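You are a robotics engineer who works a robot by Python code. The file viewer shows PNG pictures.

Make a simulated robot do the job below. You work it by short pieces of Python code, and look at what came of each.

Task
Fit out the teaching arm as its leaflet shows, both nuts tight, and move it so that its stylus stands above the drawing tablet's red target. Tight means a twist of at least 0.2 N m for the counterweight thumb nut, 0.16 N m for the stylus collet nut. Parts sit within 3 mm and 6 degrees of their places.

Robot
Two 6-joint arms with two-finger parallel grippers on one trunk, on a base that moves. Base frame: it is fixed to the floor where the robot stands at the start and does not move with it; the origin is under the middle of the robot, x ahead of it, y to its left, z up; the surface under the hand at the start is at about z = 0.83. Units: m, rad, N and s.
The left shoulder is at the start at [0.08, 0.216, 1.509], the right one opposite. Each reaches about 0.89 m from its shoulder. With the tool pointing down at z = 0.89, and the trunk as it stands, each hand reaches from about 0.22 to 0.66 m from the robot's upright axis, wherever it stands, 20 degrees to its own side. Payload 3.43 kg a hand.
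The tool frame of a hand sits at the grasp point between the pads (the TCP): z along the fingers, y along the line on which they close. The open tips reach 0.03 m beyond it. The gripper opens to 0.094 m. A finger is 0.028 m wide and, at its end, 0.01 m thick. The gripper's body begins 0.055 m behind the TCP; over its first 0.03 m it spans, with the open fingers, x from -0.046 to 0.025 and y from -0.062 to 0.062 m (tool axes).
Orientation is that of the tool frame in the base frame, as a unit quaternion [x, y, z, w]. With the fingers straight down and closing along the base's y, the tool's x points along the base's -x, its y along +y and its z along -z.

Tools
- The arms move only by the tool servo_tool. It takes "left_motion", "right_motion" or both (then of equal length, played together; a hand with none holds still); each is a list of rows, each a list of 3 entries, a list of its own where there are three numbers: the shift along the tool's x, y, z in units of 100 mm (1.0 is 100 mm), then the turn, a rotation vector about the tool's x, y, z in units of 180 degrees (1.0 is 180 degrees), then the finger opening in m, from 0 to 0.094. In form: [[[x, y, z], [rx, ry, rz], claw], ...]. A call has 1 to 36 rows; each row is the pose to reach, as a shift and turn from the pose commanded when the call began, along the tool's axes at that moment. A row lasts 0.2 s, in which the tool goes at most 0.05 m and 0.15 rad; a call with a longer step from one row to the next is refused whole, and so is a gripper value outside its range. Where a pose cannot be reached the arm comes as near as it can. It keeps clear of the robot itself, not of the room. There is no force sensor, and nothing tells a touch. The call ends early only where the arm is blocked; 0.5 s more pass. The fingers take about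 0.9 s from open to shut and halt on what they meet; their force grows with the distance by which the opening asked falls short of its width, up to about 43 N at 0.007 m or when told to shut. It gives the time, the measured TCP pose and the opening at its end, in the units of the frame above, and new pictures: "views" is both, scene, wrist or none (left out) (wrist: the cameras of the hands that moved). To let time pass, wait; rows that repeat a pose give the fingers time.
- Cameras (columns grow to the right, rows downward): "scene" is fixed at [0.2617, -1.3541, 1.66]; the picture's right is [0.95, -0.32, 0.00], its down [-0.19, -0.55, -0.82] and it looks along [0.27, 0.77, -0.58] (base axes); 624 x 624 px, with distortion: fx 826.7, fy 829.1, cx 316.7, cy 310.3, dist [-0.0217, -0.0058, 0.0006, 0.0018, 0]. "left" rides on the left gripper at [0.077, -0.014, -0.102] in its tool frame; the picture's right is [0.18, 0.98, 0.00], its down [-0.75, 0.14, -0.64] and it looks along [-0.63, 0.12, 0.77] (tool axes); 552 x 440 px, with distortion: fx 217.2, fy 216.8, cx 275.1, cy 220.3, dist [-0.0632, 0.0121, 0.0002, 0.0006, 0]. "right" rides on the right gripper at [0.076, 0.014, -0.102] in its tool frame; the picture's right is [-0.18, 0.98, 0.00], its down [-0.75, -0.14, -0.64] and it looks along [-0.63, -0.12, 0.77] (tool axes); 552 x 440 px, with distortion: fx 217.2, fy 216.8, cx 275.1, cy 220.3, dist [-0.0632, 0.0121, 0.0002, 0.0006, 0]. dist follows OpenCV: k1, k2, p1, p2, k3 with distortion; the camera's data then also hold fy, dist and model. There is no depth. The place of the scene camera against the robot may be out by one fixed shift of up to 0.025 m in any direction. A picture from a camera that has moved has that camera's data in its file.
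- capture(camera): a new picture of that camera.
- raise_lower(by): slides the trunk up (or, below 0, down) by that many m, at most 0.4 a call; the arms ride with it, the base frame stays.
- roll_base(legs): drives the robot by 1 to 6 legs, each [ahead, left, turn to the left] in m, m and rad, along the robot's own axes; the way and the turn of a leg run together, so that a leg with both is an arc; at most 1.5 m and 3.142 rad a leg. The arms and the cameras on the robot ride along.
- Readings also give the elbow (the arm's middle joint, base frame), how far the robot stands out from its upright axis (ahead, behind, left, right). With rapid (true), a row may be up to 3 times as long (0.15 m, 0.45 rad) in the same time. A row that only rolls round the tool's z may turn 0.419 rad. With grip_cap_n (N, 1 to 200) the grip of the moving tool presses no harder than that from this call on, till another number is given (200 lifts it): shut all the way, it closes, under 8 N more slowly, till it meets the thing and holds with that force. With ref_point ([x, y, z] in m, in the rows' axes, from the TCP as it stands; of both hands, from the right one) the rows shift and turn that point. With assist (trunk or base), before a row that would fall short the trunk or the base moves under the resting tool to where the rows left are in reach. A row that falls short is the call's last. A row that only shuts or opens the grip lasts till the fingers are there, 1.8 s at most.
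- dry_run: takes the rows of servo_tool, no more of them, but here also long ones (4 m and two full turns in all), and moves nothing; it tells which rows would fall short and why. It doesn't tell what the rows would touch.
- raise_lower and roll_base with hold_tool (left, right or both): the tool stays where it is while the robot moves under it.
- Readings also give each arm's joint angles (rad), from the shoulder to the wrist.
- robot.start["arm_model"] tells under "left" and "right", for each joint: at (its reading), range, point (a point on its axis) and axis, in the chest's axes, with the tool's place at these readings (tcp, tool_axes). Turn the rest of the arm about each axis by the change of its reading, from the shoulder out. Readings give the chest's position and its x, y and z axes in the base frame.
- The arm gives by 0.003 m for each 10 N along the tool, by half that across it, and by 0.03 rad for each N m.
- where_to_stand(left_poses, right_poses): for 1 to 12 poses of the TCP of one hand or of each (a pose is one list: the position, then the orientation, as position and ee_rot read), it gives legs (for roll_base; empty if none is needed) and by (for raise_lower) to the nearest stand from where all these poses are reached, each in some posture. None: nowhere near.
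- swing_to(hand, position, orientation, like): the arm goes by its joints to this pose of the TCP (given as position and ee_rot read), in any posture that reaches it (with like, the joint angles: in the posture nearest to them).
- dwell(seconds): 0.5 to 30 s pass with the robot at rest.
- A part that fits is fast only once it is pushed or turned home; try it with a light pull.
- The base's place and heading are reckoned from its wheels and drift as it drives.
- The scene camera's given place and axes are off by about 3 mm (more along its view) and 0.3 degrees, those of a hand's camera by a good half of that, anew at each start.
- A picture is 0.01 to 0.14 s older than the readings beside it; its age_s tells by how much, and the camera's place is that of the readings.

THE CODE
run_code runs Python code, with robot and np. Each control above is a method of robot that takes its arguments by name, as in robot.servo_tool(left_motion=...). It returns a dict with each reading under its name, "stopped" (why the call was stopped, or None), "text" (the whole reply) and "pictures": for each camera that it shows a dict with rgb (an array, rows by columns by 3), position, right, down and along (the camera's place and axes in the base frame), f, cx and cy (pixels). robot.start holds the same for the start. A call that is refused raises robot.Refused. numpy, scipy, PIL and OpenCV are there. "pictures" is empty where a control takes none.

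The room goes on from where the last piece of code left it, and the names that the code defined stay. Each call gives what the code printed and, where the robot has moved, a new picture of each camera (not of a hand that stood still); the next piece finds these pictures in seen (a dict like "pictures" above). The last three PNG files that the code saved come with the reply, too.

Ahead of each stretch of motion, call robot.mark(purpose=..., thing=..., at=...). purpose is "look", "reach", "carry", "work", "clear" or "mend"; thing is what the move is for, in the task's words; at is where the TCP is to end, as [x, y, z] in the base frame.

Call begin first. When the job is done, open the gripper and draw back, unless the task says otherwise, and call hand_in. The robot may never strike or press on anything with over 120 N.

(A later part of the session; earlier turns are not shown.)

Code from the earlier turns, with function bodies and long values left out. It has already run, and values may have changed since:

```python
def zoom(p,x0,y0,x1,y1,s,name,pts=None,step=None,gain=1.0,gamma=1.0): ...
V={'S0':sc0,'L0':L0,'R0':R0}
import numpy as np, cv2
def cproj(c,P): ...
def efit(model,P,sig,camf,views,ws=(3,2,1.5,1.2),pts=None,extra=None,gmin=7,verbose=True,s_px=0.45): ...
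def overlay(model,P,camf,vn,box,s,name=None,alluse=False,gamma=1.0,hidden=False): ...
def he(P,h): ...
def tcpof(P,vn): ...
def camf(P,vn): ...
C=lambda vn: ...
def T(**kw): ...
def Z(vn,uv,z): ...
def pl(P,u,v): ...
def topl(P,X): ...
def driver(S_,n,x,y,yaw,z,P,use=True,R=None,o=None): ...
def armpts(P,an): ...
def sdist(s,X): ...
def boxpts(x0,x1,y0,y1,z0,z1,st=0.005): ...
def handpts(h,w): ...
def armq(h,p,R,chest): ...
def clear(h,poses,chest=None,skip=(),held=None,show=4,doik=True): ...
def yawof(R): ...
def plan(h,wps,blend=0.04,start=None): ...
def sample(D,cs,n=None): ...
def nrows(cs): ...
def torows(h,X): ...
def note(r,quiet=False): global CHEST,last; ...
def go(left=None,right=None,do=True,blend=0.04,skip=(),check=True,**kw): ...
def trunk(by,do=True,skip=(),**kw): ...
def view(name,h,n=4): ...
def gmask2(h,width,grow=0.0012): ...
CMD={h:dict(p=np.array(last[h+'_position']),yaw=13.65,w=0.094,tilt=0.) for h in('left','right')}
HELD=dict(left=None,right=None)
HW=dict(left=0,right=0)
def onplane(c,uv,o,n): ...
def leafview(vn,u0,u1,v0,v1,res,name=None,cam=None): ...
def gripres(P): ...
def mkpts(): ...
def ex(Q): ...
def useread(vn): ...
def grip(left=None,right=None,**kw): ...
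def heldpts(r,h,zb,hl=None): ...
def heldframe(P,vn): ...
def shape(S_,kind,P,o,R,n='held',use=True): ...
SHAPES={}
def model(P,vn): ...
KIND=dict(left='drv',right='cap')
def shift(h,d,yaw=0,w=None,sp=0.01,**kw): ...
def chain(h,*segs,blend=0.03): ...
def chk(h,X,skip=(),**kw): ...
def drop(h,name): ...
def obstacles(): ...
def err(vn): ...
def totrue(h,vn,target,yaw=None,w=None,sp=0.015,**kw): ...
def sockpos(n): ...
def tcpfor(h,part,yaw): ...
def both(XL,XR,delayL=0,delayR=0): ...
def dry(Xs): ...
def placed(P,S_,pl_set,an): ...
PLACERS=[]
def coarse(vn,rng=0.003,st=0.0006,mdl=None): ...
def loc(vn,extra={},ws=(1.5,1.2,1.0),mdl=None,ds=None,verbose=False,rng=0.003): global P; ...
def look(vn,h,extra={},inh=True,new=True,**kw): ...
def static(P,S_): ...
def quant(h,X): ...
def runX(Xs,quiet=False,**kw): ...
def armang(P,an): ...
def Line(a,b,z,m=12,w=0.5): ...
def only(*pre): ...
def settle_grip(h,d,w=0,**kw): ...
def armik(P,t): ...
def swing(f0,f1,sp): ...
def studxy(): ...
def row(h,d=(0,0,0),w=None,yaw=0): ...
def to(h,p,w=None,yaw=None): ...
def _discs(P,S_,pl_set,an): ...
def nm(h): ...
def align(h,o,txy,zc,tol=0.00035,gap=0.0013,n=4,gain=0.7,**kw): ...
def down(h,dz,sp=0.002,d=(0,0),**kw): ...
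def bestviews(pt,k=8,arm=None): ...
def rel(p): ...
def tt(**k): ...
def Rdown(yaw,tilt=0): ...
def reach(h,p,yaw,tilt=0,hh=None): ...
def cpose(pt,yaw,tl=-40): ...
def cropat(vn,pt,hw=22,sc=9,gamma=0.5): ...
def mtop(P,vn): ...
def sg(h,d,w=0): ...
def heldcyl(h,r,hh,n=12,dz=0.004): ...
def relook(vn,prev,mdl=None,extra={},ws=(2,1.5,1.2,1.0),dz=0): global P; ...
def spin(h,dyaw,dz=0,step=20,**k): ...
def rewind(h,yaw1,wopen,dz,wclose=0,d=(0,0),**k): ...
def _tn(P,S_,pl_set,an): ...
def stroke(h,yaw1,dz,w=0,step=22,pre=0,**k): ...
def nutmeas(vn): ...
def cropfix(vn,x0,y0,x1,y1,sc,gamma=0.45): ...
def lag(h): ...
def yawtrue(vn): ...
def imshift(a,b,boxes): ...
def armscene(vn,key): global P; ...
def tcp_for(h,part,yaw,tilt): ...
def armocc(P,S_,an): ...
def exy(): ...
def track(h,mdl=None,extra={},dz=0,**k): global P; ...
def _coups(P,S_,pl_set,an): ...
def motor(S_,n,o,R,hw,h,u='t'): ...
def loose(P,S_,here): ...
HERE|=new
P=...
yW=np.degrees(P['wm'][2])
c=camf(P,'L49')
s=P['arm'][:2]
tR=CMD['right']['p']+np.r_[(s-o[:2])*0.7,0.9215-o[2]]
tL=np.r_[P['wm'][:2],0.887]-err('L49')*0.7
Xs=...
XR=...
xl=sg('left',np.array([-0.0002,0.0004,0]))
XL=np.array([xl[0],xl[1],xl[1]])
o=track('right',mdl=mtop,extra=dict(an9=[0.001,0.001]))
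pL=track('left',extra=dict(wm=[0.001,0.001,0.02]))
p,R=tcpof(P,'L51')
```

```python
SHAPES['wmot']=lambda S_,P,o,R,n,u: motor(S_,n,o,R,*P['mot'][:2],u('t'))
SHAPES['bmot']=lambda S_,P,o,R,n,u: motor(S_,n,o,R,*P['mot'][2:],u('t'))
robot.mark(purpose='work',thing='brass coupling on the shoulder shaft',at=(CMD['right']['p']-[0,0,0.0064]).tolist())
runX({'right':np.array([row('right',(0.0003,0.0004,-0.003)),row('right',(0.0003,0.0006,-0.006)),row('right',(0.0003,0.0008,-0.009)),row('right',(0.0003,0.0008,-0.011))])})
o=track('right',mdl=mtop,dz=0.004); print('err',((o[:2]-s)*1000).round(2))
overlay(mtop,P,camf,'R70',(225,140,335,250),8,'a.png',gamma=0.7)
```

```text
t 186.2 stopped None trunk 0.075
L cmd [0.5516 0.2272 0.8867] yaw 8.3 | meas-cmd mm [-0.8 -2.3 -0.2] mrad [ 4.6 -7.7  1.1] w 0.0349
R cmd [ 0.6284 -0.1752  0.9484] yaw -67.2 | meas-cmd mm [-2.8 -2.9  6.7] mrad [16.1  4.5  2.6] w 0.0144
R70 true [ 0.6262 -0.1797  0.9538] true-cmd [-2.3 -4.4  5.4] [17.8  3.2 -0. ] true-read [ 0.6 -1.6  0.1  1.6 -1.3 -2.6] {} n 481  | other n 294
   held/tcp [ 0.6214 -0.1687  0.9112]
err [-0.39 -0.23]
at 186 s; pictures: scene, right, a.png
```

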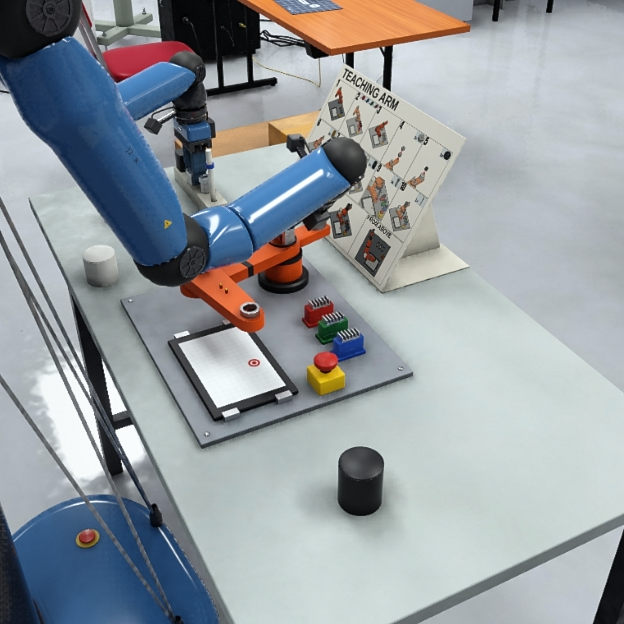

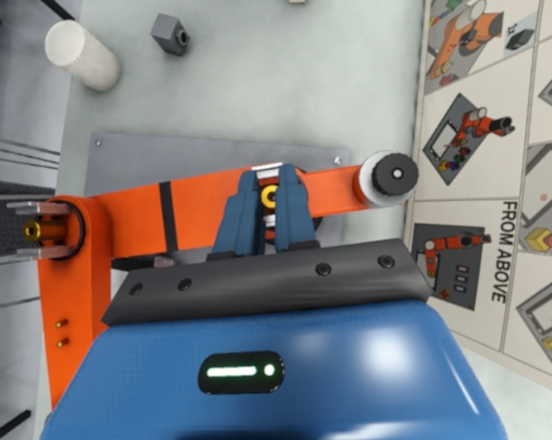

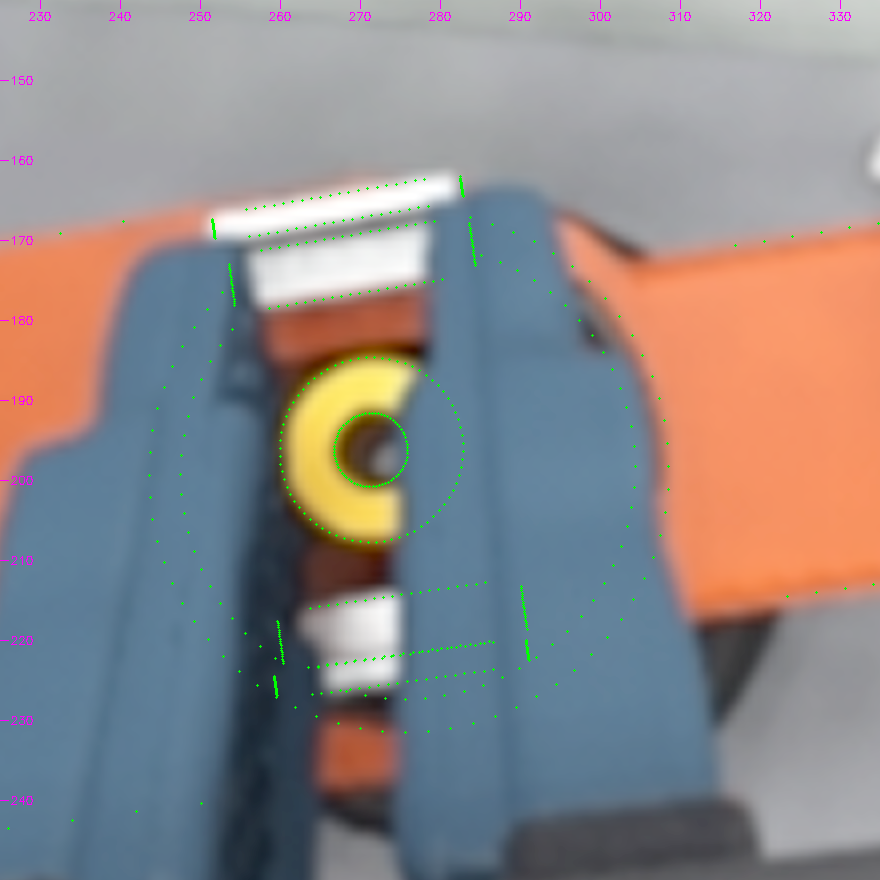

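```python
P['zc']=np.array([0.0,0.0])
def _coups(P,S_,pl_set,an):
    s,e,t,d1,d2=armpts(P,armang(P,an))
    if 'coupE' in pl_set: shape(S_,'coup',P,np.r_[e,P['arm'][5]+P['zc'][0]],np.eye(3),'pcE'); S_['pcE']['use']='t'
    if 'coupS' in pl_set: shape(S_,'coup',P,np.r_[s,P['arm'][4]+P['zc'][1]],np.eye(3),'pcS'); S_['pcS']['use']='t'
PLACERS[-1]=_coups
for v in('R67','R68','R69','R70'):
    Q=efit(only('pcE','clipE','lipE','boE','biE'),P,{'zc':0.003,'d:'+v:[0.001,0.001,1e-5,1e-5,1e-5,1e-5]},camf,[v],ws=(2,1.5,1.2),verbose=False); print(v,(Q['zc']*1000).round(2),((Q['d:'+v]-P['d:'+v])*1000).round(2))
overlay(mtop,P,camf,'R68',(15,190,105,270),11,'a.png',gamma=0.7)
zoom(V['R68'],15,190,105,270,11,'b.png',gamma=0.6,step=10)
```

```text
R67 [0.55 0.  ] [-0.22 -0.1  -0.    0.   -0.   -0.  ]
R68 [0.48 0.  ] [-0.2  -0.14 -0.    0.   -0.   -0.  ]
R69 [0.03 0.  ] [ 0.21  0.03  0.   -0.    0.   -0.  ]
R70 [0.51 0.  ] [-0.37 -0.15  0.    0.   -0.   -0.  ]
at 186 s; pictures: a.png, b.png
```

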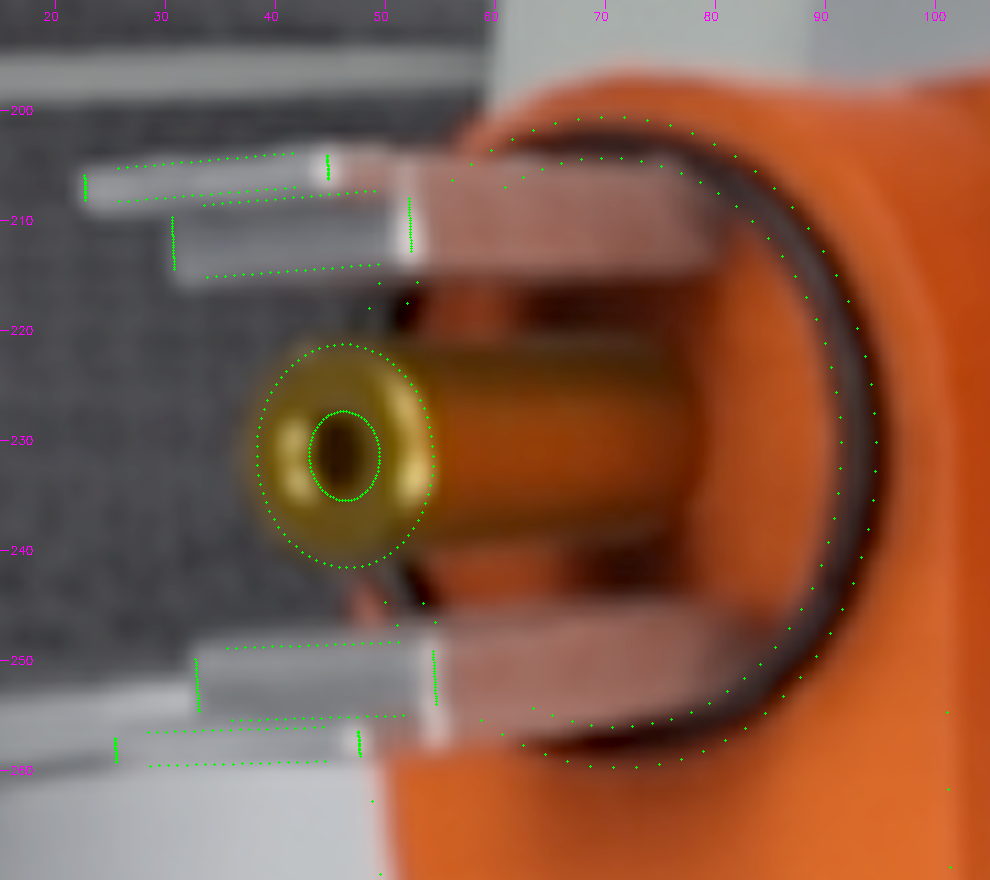

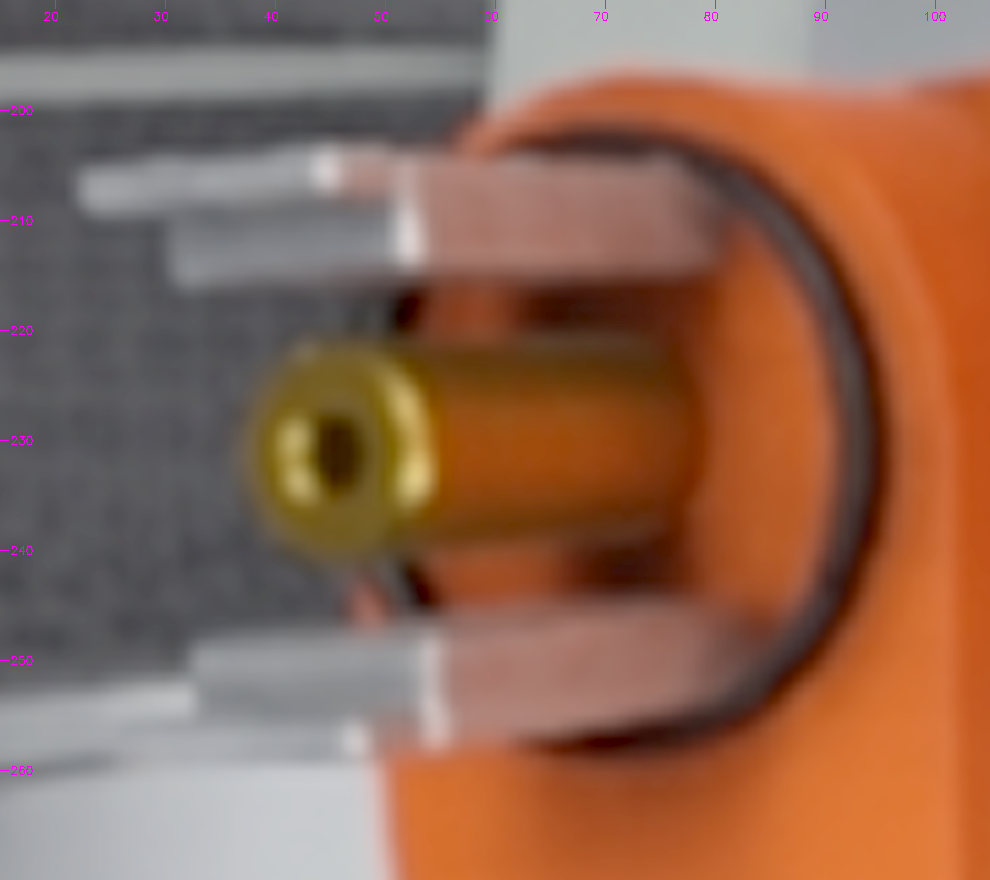

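```python
robot.mark(purpose='work',thing='brass coupling on the shoulder shaft',at=(CMD['right']['p']+[0,0,0.006]).tolist())
x=row('right',(0,0.0002,0.0068)); x2=x.copy(); x2[4]=0.023; x3=x2.copy(); x3[:3]+=[-0.0003,0.0007,0.0026]
runX({'right':np.array([x,x2,x3])}); drop('right','coupS')
P['zc']=np.array([0.0004,0.002])
p=track('right',mdl=mtop,dz=-0.007)
print('TCP above arm',(p[2]-P['arm'][4])*1000,'lateral',((p[:2]-s)@np.array([np.cos(np.radians(-67.2)),np.sin(np.radians(-67.2))]))*1000,((p[:2]-s)@np.array([-np.sin(np.radians(-67.2)),np.cos(np.radians(-67.2))]))*1000,'design',-(Rdown(0,-40)@[-0.0204,0,0.0409])*1000)
overlay(mtop,P,camf,'R71',(225,140,335,250),8,'a.png',gamma=0.7)
```

```text
t 187.5 stopped None trunk 0.075
L cmd [0.5516 0.2272 0.8867] yaw 8.3 | meas-cmd mm [-0.6 -2.   1.5] mrad [ 2.3 -3.8  1.1] w 0.0349
R cmd [ 0.6281 -0.1743  0.9578] yaw -67.2 | meas-cmd mm [-1.8 -3.3 -0.6] mrad [-3.  -0.2  0.7] w 0.0232
R71 true [ 0.6264 -0.1782  0.9562] true-cmd [-1.7 -3.9 -1.6] [-1.1 -0.4  0.5] true-read [ 0.1 -0.6  0.4  2.  -0.2 -0.2] n 526 {} | other n 524
   held/tcp [ 0.6264 -0.1782  0.9562]
TCP above arm 47.556937670183984 lateral 10.806276870572919 0.43455156544378326 design [10.6627 -0.     44.4441]
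at 187 s; pictures: scene, right, a.png
```

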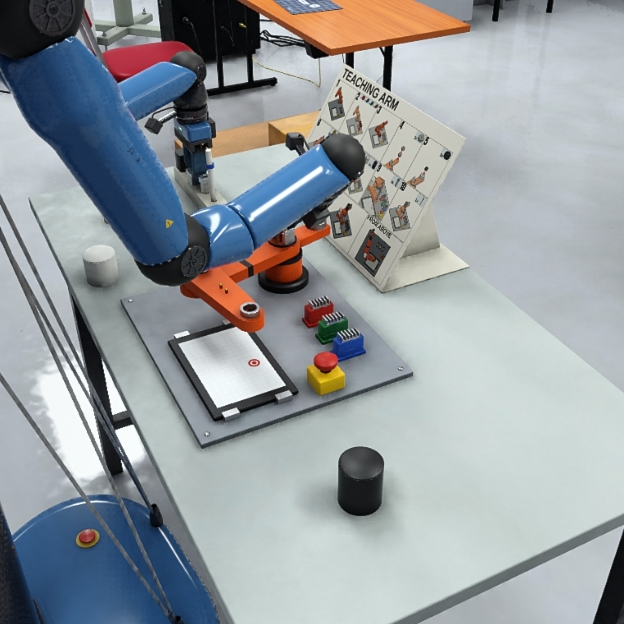

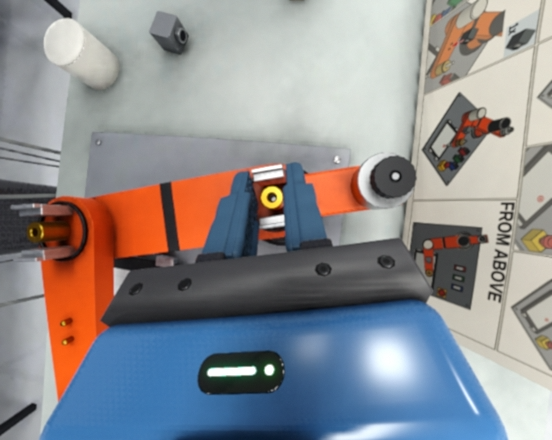

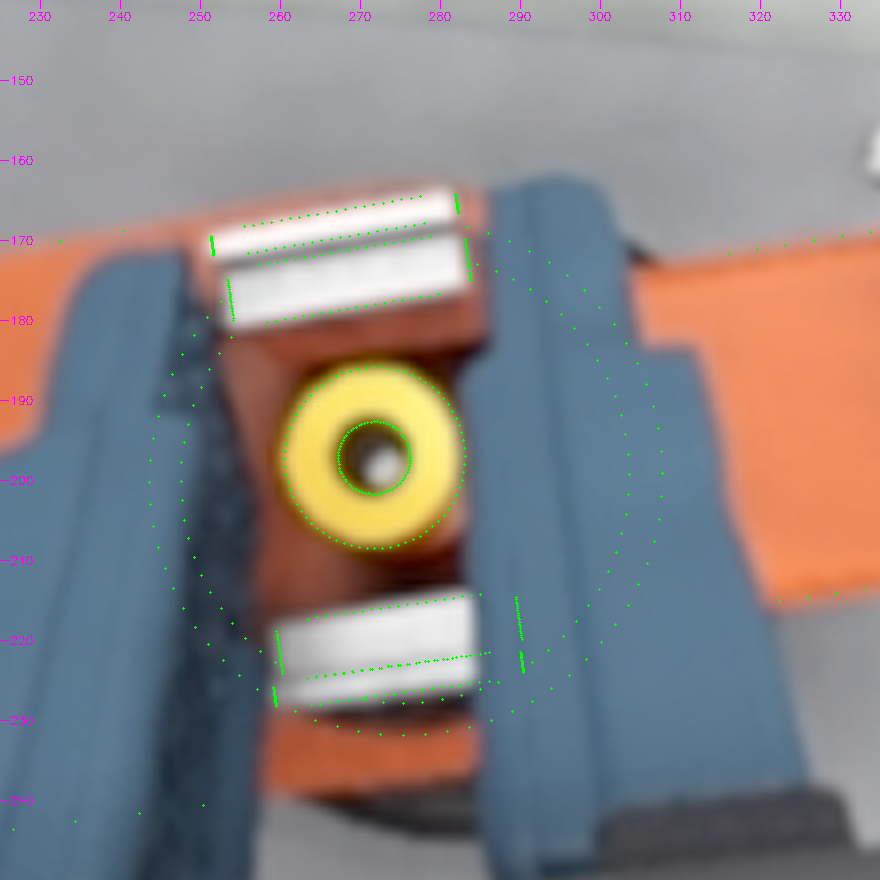

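```python
x=row('right',(-0.0002,-0.0001,0)); x2=x.copy(); x2[4]=0
R_=[x2]+[x2+np.r_[0,0.0001*k,-0.0025*k,0,0,0] for k in(1,2,3)]
runX({'right':np.array(R_)})
p=track('right',mdl=mtop,dz=0.005); print('TCP above arm',(p[2]-P['arm'][4])*1000)
overlay(mtop,P,camf,'R72',(225,140,335,250),8,'a.png',gamma=0.7)
```

```text
t 188.9 stopped None trunk 0.075
L cmd [0.5516 0.2272 0.8867] yaw 8.3 | meas-cmd mm [-0.5 -3.6 -0.1] mrad [ 4.3 -3.7  1.1] w 0.0349
R cmd [ 0.6279 -0.1741  0.9503] yaw -67.2 | meas-cmd mm [-1.9 -3.6  6.8] mrad [5.  1.2 5.4] w 0.0138
R72 true [ 0.6259 -0.1783  0.9563] true-cmd [-2.1 -4.2  6. ] [ 5.2 -1.6  3.8] true-read [-0.1 -0.6  0.6  0.2 -2.9 -1.7] {} n 466  | other n 454
   held/tcp [ 0.6259 -0.1783  0.9563]
TCP above arm 47.64588628703137
at 189 s; pictures: scene, right, a.png
```

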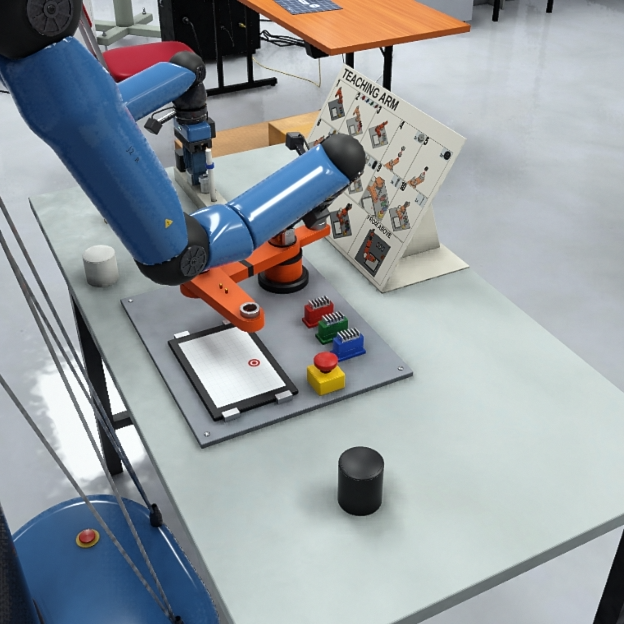

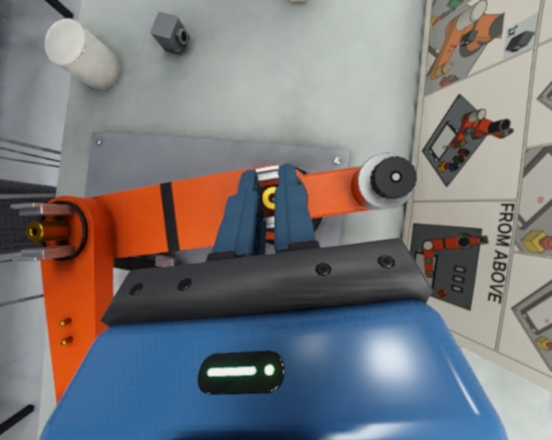

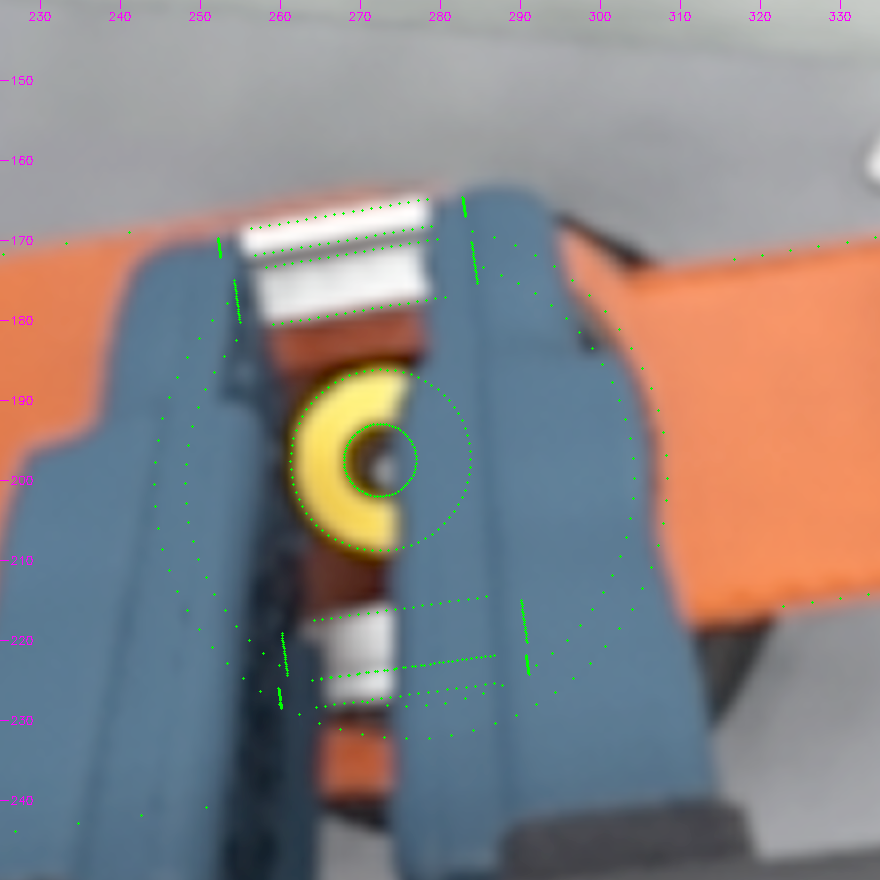

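```python
P['zc']=np.array([0.0004,0.0004])
robot.mark(purpose='clear',thing='brass coupling on the shoulder shaft',at=(CMD['right']['p']+[0,0,0.07]).tolist())
runX({'right':sg('right',np.array([0,0,0.0074]),0.028)})
HERE-={'wmot'}; KIND['left']='wmot'; P['in_left']=np.array([-0.00075,0.0,0.0391,0,0,0]); HW['left']=0.035
def motpts(zb,h): return np.vstack([boxpts(-0.0175,0.0175,-0.0175,0.0175,zb-h,zb,0.004),boxpts(-0.002,0.002,-0.002,0.002,zb,zb+0.013,0.003)])
HELD['left']=motpts(0.0391,0.0267)
robot.mark(purpose='carry',thing='white elbow motor',at=(CMD['left']['p']+[0,0,0.065]).tolist())
trunk(0.065,skip=('rack','pcS','clipS','lipS'))
o=track('left',extra=dict(in_left=[0.001,1e-5,1e-5,1e-5,1e-5,1e-5]))
view('S16','scene',8)
zoom(V['S16'],160,100,240,200,9,'a.png',step=10,gamma=0.7)
overlay(model,P,camf,'L52',(150,80,400,260),4,'b.png')
```

```text
t 189.8 stopped None trunk 0.075
L cmd [0.5516 0.2272 0.8867] yaw 8.3 | meas-cmd mm [ 0.4 -2.5  0. ] mrad [ 0.3 -4.   1.1] w 0.0349
R cmd [ 0.6279 -0.1741  0.9577] yaw -67.2 | meas-cmd mm [-1.6 -1.3  1.7] mrad [3.3 0.1 3.5] w 0.0280
left clear(mm): [('finger', 'collet', np.float64(7.4), 0), ('finger', 'colletb', np.float64(10.5), 0), ('finger', 'colleth', np.float64(14.7), 0), ('held', 'table', np.float64(17.2), 0)]
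right clear(mm): [('finger', 'shaftS', np.float64(11.4), 0), ('finger', 'boS', np.float64(15.0), 0), ('finger', 'biS', np.float64(15.0), 0), ('finger', 'a4', np.float64(17.1), 0)]
t 191.1 stopped None trunk 0.01
L cmd [0.5516 0.2272 0.9517] yaw 8.3 | meas-cmd mm [ 0.1 -2.3  0.5] mrad [ 0.3 -4.   1.1] w 0.0349
R cmd [ 0.6279 -0.1741  1.0227] yaw -67.2 | meas-cmd mm [-0.8 -1.7  0.2] mrad [2.8 2.7 4.4] w 0.0280
L52 true [0.5518 0.226  0.9516] true-cmd [ 0.1 -1.3 -0.1] [ 1.  -2.6  0.7] true-read [ 0.1  1.1 -0.1  0.7  1.4 -0.4] {'in_left': array([-0.0009,  0.    ,  0.0391,  0.    , -0.    ,  0.    ])} n 195  | other n 193
   held/tcp [0.5527 0.2261 0.9125]
at 191 s; pictures: scene, right, left, a.png, b.png
```

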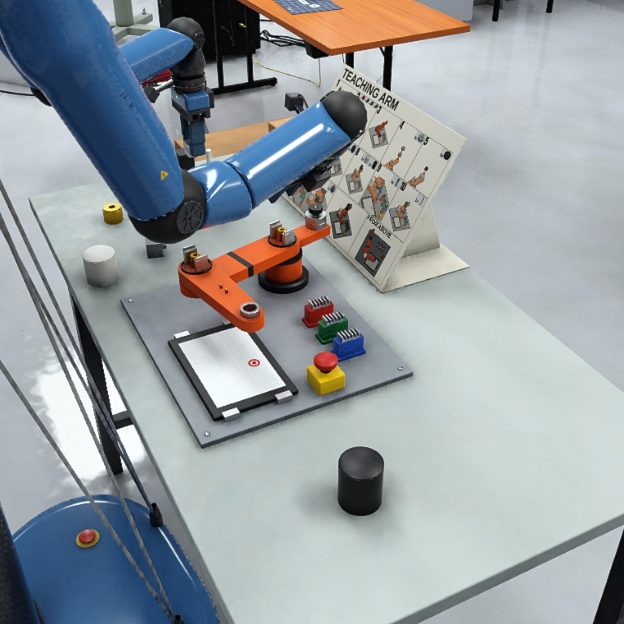

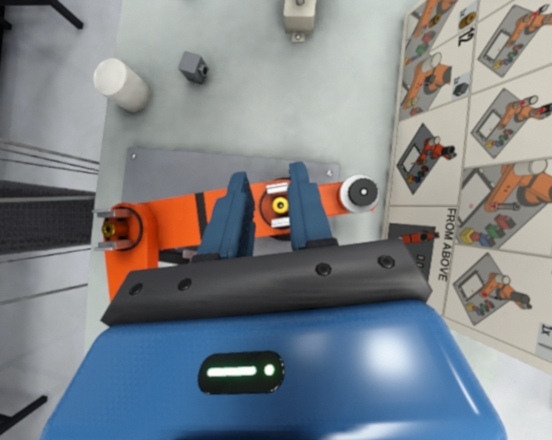

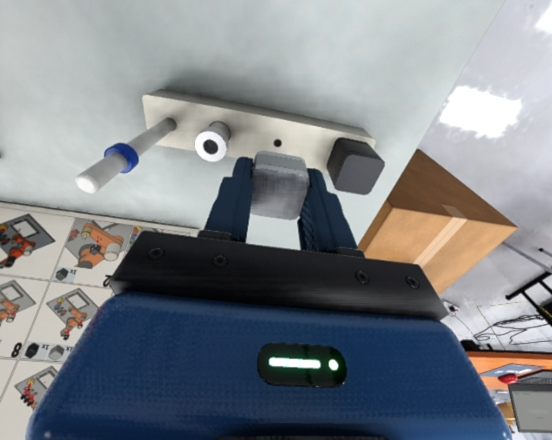

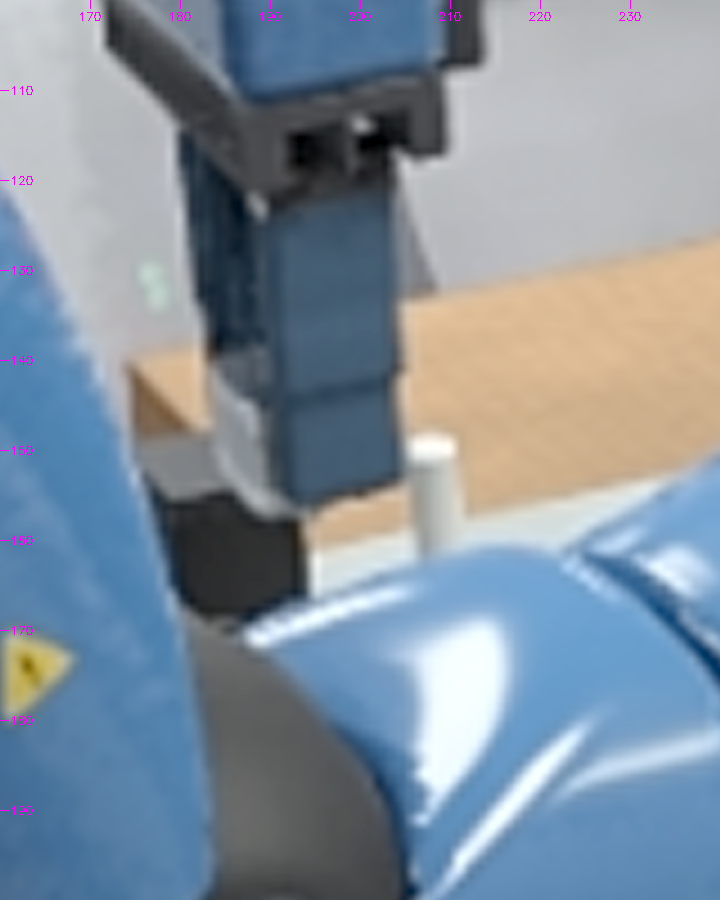

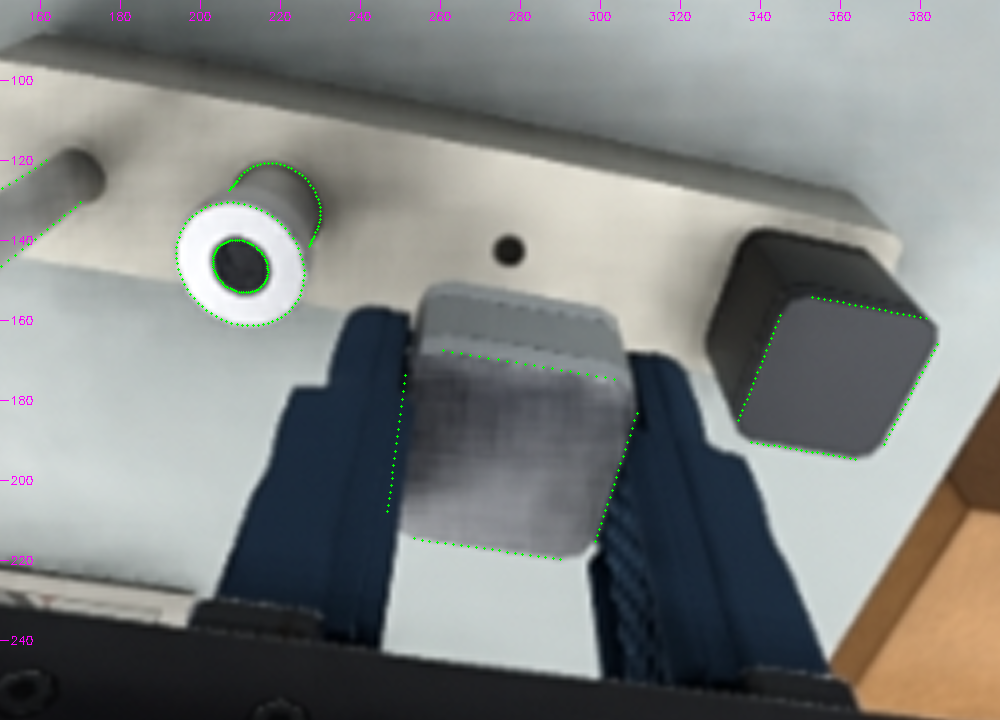

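```python
print('rack hole',Z('L52',(277.2,142.6),P['zr']),P['wm'])
s,e,t,d1,d2=armpts(P,P['an9']); yE=np.degrees(P['an9'][1])+90; print(e,yE)
pL0=CMD['left']['p']; pR0=CMD['right']['p']
hE=tcp_for('left',[*e,0.9745],yE,0)-np.array([0.0003,-0.001,0.0003])
XL=chain('left',[([0.48,0.20,0.975],10,0,0.04),([0.455,-0.10,1.02],yE,0,0.047),(hE+[0,0.005,0.006],yE,0,0.04),(hE,yE,0,0.01)],blend=0.04)
hC=np.r_[P['bcov'][:2],0.93]-np.array([-0.0008,-0.0015,-0.0008])
XR=chain('right',[([0.63,-0.30,1.02],-67,0.04,0.045,-25),(hC+[0,0.04,0.03],-67,0.07,0.047,0),(hC,-67,0.074,0.03,0)],blend=0.05)
Xs=both(XL,XR); dry(Xs)
```

```text
rack hole [0.5522 0.2271 0.8475] [0.552  0.2267 0.1483]
[ 0.4558 -0.238 ] 17.538743209744624
left clear(mm): [('held', 'lipE1', np.float64(7.9), 12), ('held', 'pcE', np.float64(9.2), 14), ('held', 'pcEh', np.float64(9.2), 14), ('held', 'clipE1', np.float64(12.1), 12)]
right clear(mm): [('finger', 'bcov', np.float64(18.8), 13), ('finger', 'lipS1', np.float64(53.6), 0), ('finger', 'clipS1', np.float64(58.4), 0), ('finger', 'pcS', np.float64(61.5), 0)]
rows 15 apart 0.421
every row is in reach
at 191 s; pictures: scene
```

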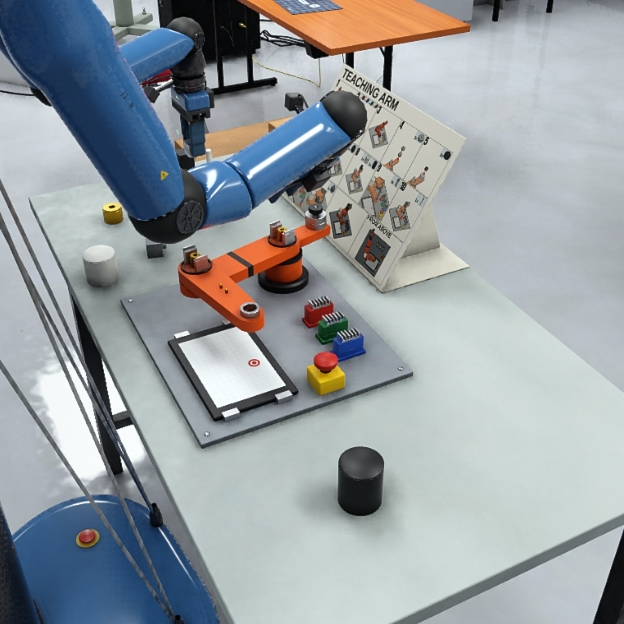

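```python
robot.mark(purpose='carry',thing='white elbow motor',at=hE.tolist())
runX(Xs)
P['an10']=P['an9'].copy(); ARM='an10'
vL=nm('left'); o=look(vL,'left',extra=dict(an10=[0.002,0.002]),ws=(2.5,2,1.5,1.2,1.0)); print('err',((o[:2]-exy())*1000).round(2))
vR=nm('right'); look(vR,'right',extra=dict(bcov=[0.002,0.002,0.0005,0.001]),ws=(2.5,2,1.5,1.2,1.0))
view('S17','scene',8)
overlay(model,P,camf,vL,(190,90,370,260),5,'a.png',gamma=0.8)
overlay(model,P,camf,vL,(0,0,552,300),2,'b.png')
overlay(model,P,camf,'S17',(160,200,240,290),10,'c.png',gamma=0.7)
```

```text
t 194.6 stopped None trunk 0.01
L cmd [ 0.4546 -0.2372  1.0133] yaw 17.5 | meas-cmd mm [ 2.3 -3.9 -0. ] mrad [1.7 2.3 1.2] w 0.0349
R cmd [ 0.5663 -0.6832  0.9308] yaw -67.0 | meas-cmd mm [-3.7 -1.9 -0. ] mrad [1.1 1.7 7.2] w 0.0739
L53 true [ 0.456  -0.2403  1.0121] true-cmd [ 1.4 -3.1 -1.2] [ 0.8 -0.2 -1.6] true-read [-0.9  0.8 -0.7 -0.9 -2.5 -2.8] {'an10': array([ 3.5396, -1.2675]), 'in_left': array([-0.0009,  0.    ,  0.0391,  0.    , -0.    ,  0.    ])} n 838
  held part at [ 0.4569 -0.24    0.973 ] yaw 17.45
err [ 1.05 -1.81]
R73 true [ 0.5627 -0.685   0.9293] true-cmd [-3.6 -1.8 -1.5] [1.6 1.7 7.2] true-read [ 0.1  0.1 -0.1  0.4  0.1  0. ] {'bcov': array([ 0.5649, -0.6856,  0.0287,  0.0661])} n 65
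at 195 s; pictures: scene, right, left, a.png, b.png, c.png
```

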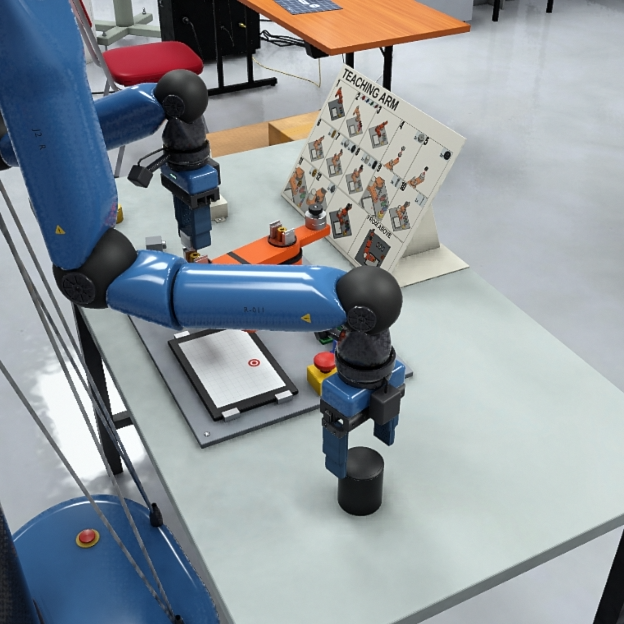

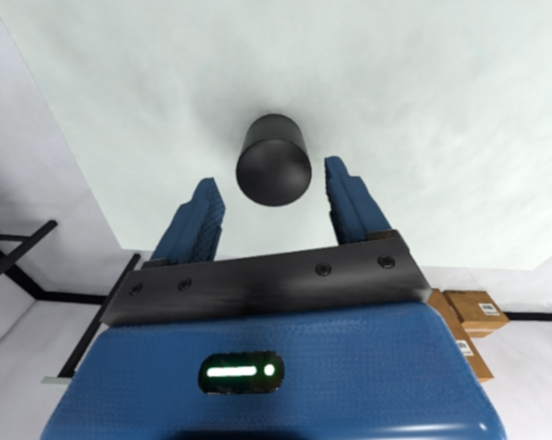

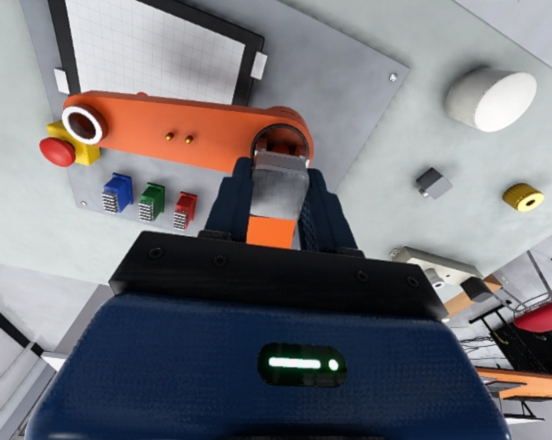

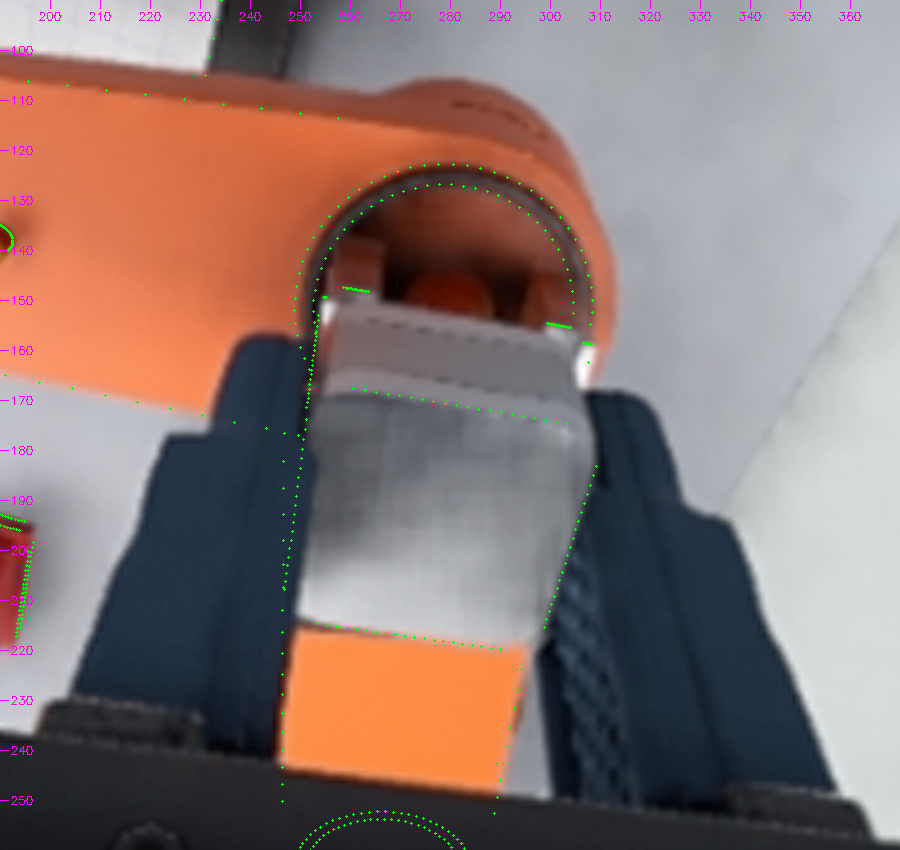

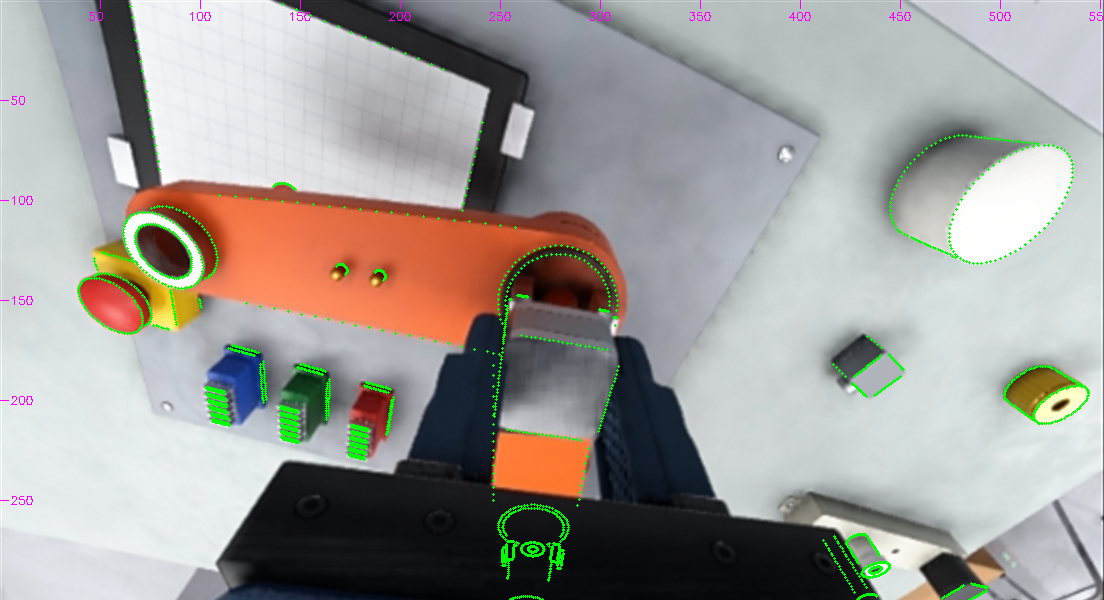

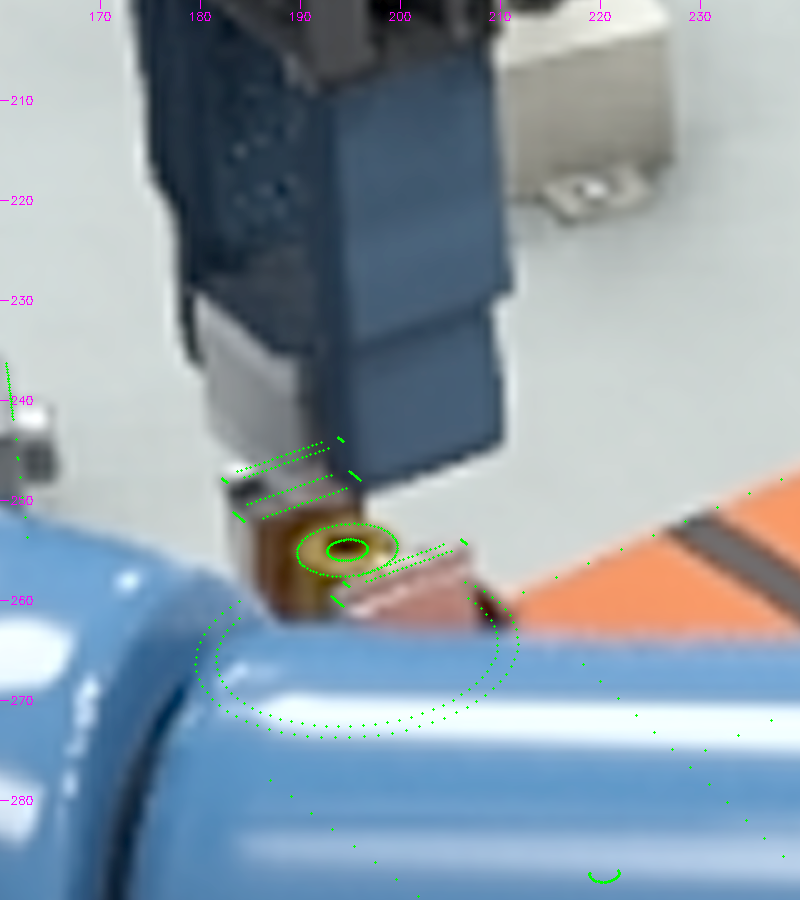

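```python
tL=CMD['left']['p']+np.r_[(exy()-o[:2])*0.6,0.9665-o[2]]
tR=np.r_[P['bcov'][:2],0.8655]-(err('R73')*0.6+np.array([-0.001,-0.0015,-0.001])*0.4)
XL=chain('left',[(tL,17.45,0,0.003)]); XR=chain('right',[(tR,-67,0.074,0.018)])
runX(both(XL,XR))
o=track('left',extra=dict(an10=[0.001,0.001])); print('err',((o[:2]-exy())*1000).round(2))
pR=track('right',extra=dict(bcov=[0.002,0.002,0.0002,0.0003])); print('R off',((np.r_[P['bcov'][:2],0.8655]-pR)*1000).round(2))
overlay(model,P,camf,'R74',(150,100,400,270),4,'a.png',gamma=0.7)
```

```text
left clear(mm): [('held', 'pcEh', np.float64(2.7), 3), ('held', 'pcE', np.float64(2.7), 3), ('held', 'lipE1', np.float64(8.5), 3), ('held', 'clipE1', np.float64(8.8), 3)]
right clear(mm): [('finger', 'bcov', np.float64(5.3), 5), ('finger', 'table', np.float64(19.4), 5), ('body', 'bcov', np.float64(36.3), 5), ('cam', 'bcov', np.float64(67.4), 5)]
rows 6 apart 0.46
t 196.2 stopped None trunk 0.01
L cmd [ 0.454  -0.2362  1.0068] yaw 17.4 | meas-cmd mm [ 1.2 -2.6  0.3] mrad [1.7 2.3 2.7] w 0.0349
R cmd [ 0.5674 -0.6839  0.8668] yaw -67.0 | meas-cmd mm [-0.6 -2.8  0.6] mrad [1.1 1.7 7.2] w 0.0739
L54 true [ 0.4546 -0.2384  1.0066] true-cmd [ 0.6 -2.3 -0.3] [ 1.   0.7 -0.3] true-read [-0.6  0.4 -0.  -0.7 -1.6 -3. ] {'an10': array([ 3.54  , -1.2676])} n 816  | other n 816
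   held/tcp [ 0.4555 -0.2381  0.9675]
err [-0.42  0.14]
R74 true [ 0.5666 -0.6866  0.866 ] true-cmd [-0.8 -2.7 -0.8] [1.6 1.8 7.2] true-read [-0.2  0.1  0.   0.5  0.1  0. ] {'bcov': array([ 0.5662, -0.6859,  0.0287,  0.0661])} n 42  | other n 42
   held/tcp [ 0.5666 -0.6866  0.866 ]
R off [-0.37  0.73 -0.51]
at 196 s; pictures: scene, right, left, a.png
```

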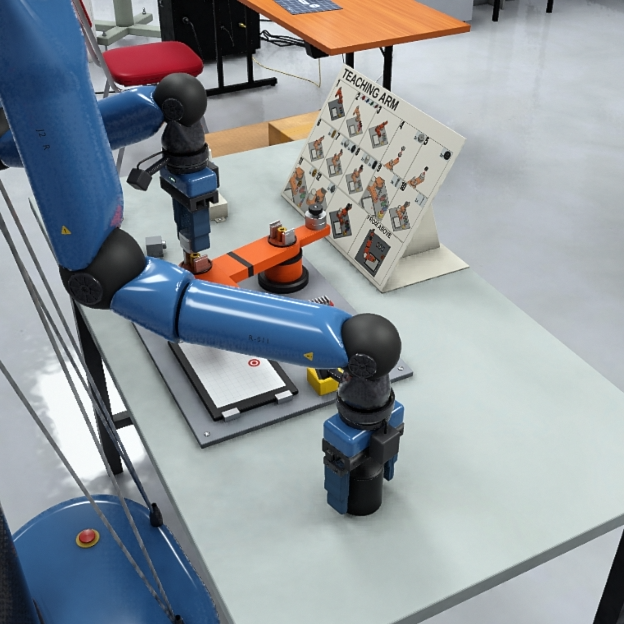

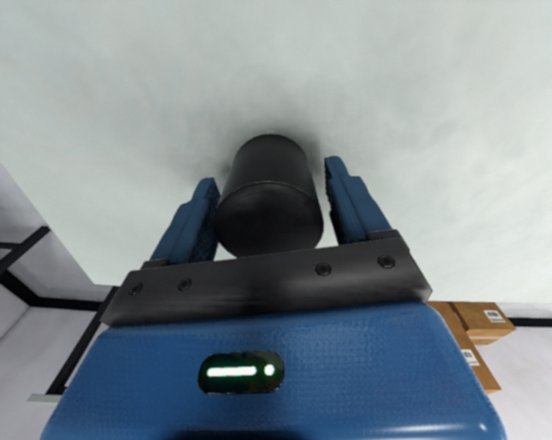

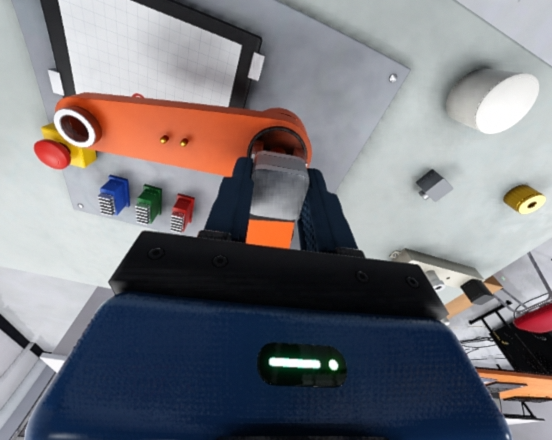

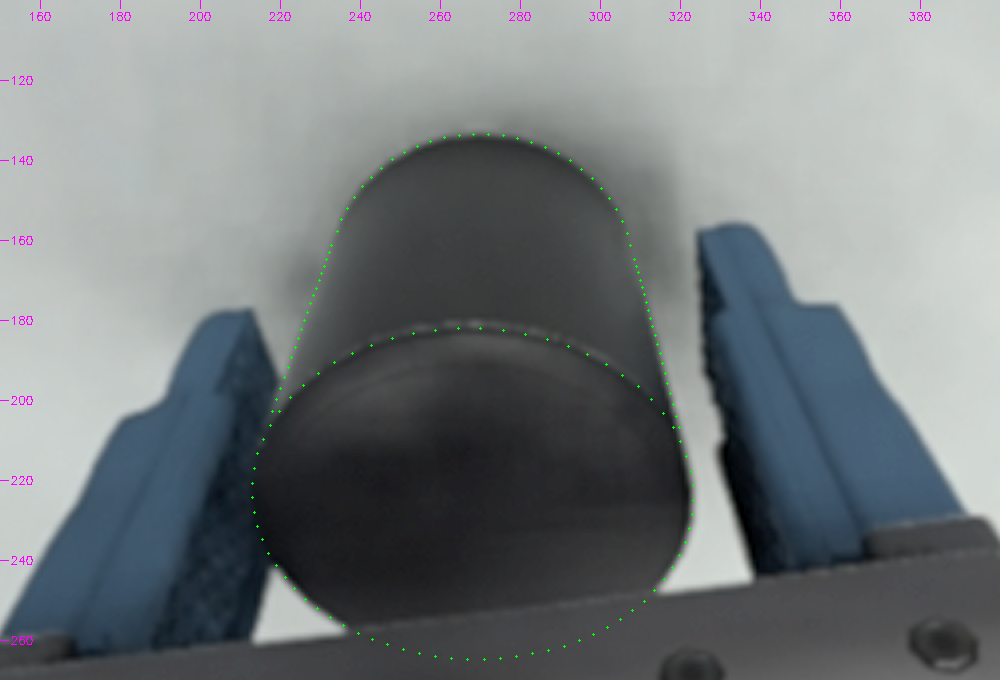

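```python
XL=np.array([row('left',(0.0003,-0.0001,-0.0025*k)) for k in(1,2,3)])
xr=sg('right',np.array([-0.0002,0.0005,0])); XR=np.array([xr[0],xr[1],xr[1]])
runX({'left':XL,'right':XR})
o=track('left',extra=dict(an10=[0.001,0.001])); print('err',((o[:2]-exy())*1000).round(2))
pR=track('right',extra=dict(bcov=[0.002,0.002,0.0002,0.0003]))
p,R=tcpof(P,'R75'); print(((np.r_[P['bcov'][:2],P['zt']]-p)@R*1000).round(2))
```

```text
t 197.6 stopped None trunk 0.01
L cmd [ 0.4543 -0.2363  0.9993] yaw 17.4 | meas-cmd mm [ 1.6 -1.1  0.1] mrad [1.7 2.3 2.7] w 0.0349
R cmd [ 0.5672 -0.6834  0.8668] yaw -67.0 | meas-cmd mm [-1.8 -1.7  1.3] mrad [1.1 1.7 7.2] w 0.0574
L55 true [ 0.4553 -0.2384  0.999 ] true-cmd [ 1.  -2.1 -0.4] [ 1.1  0.3 -0.4] true-read [-0.6 -1.   0.1 -0.6 -2.  -3.1] {'an10': array([ 3.54  , -1.2673])} n 775  | other n 775
   held/tcp [ 0.4561 -0.2381  0.9599]
err [0.26 0.17]
R75 true [ 0.5654 -0.6851  0.8667] true-cmd [-1.8 -1.6 -0.2] [1.9 1.4 7.2] true-read [ 0.   0.  -0.   0.8 -0.2  0. ] {'bcov': array([ 0.566 , -0.6861,  0.0288,  0.066 ])} n 28  | other n 28
   held/tcp [ 0.5654 -0.6851  0.8667]
[-1.25  0.18 49.28]
at 198 s; pictures: scene, right, left
```

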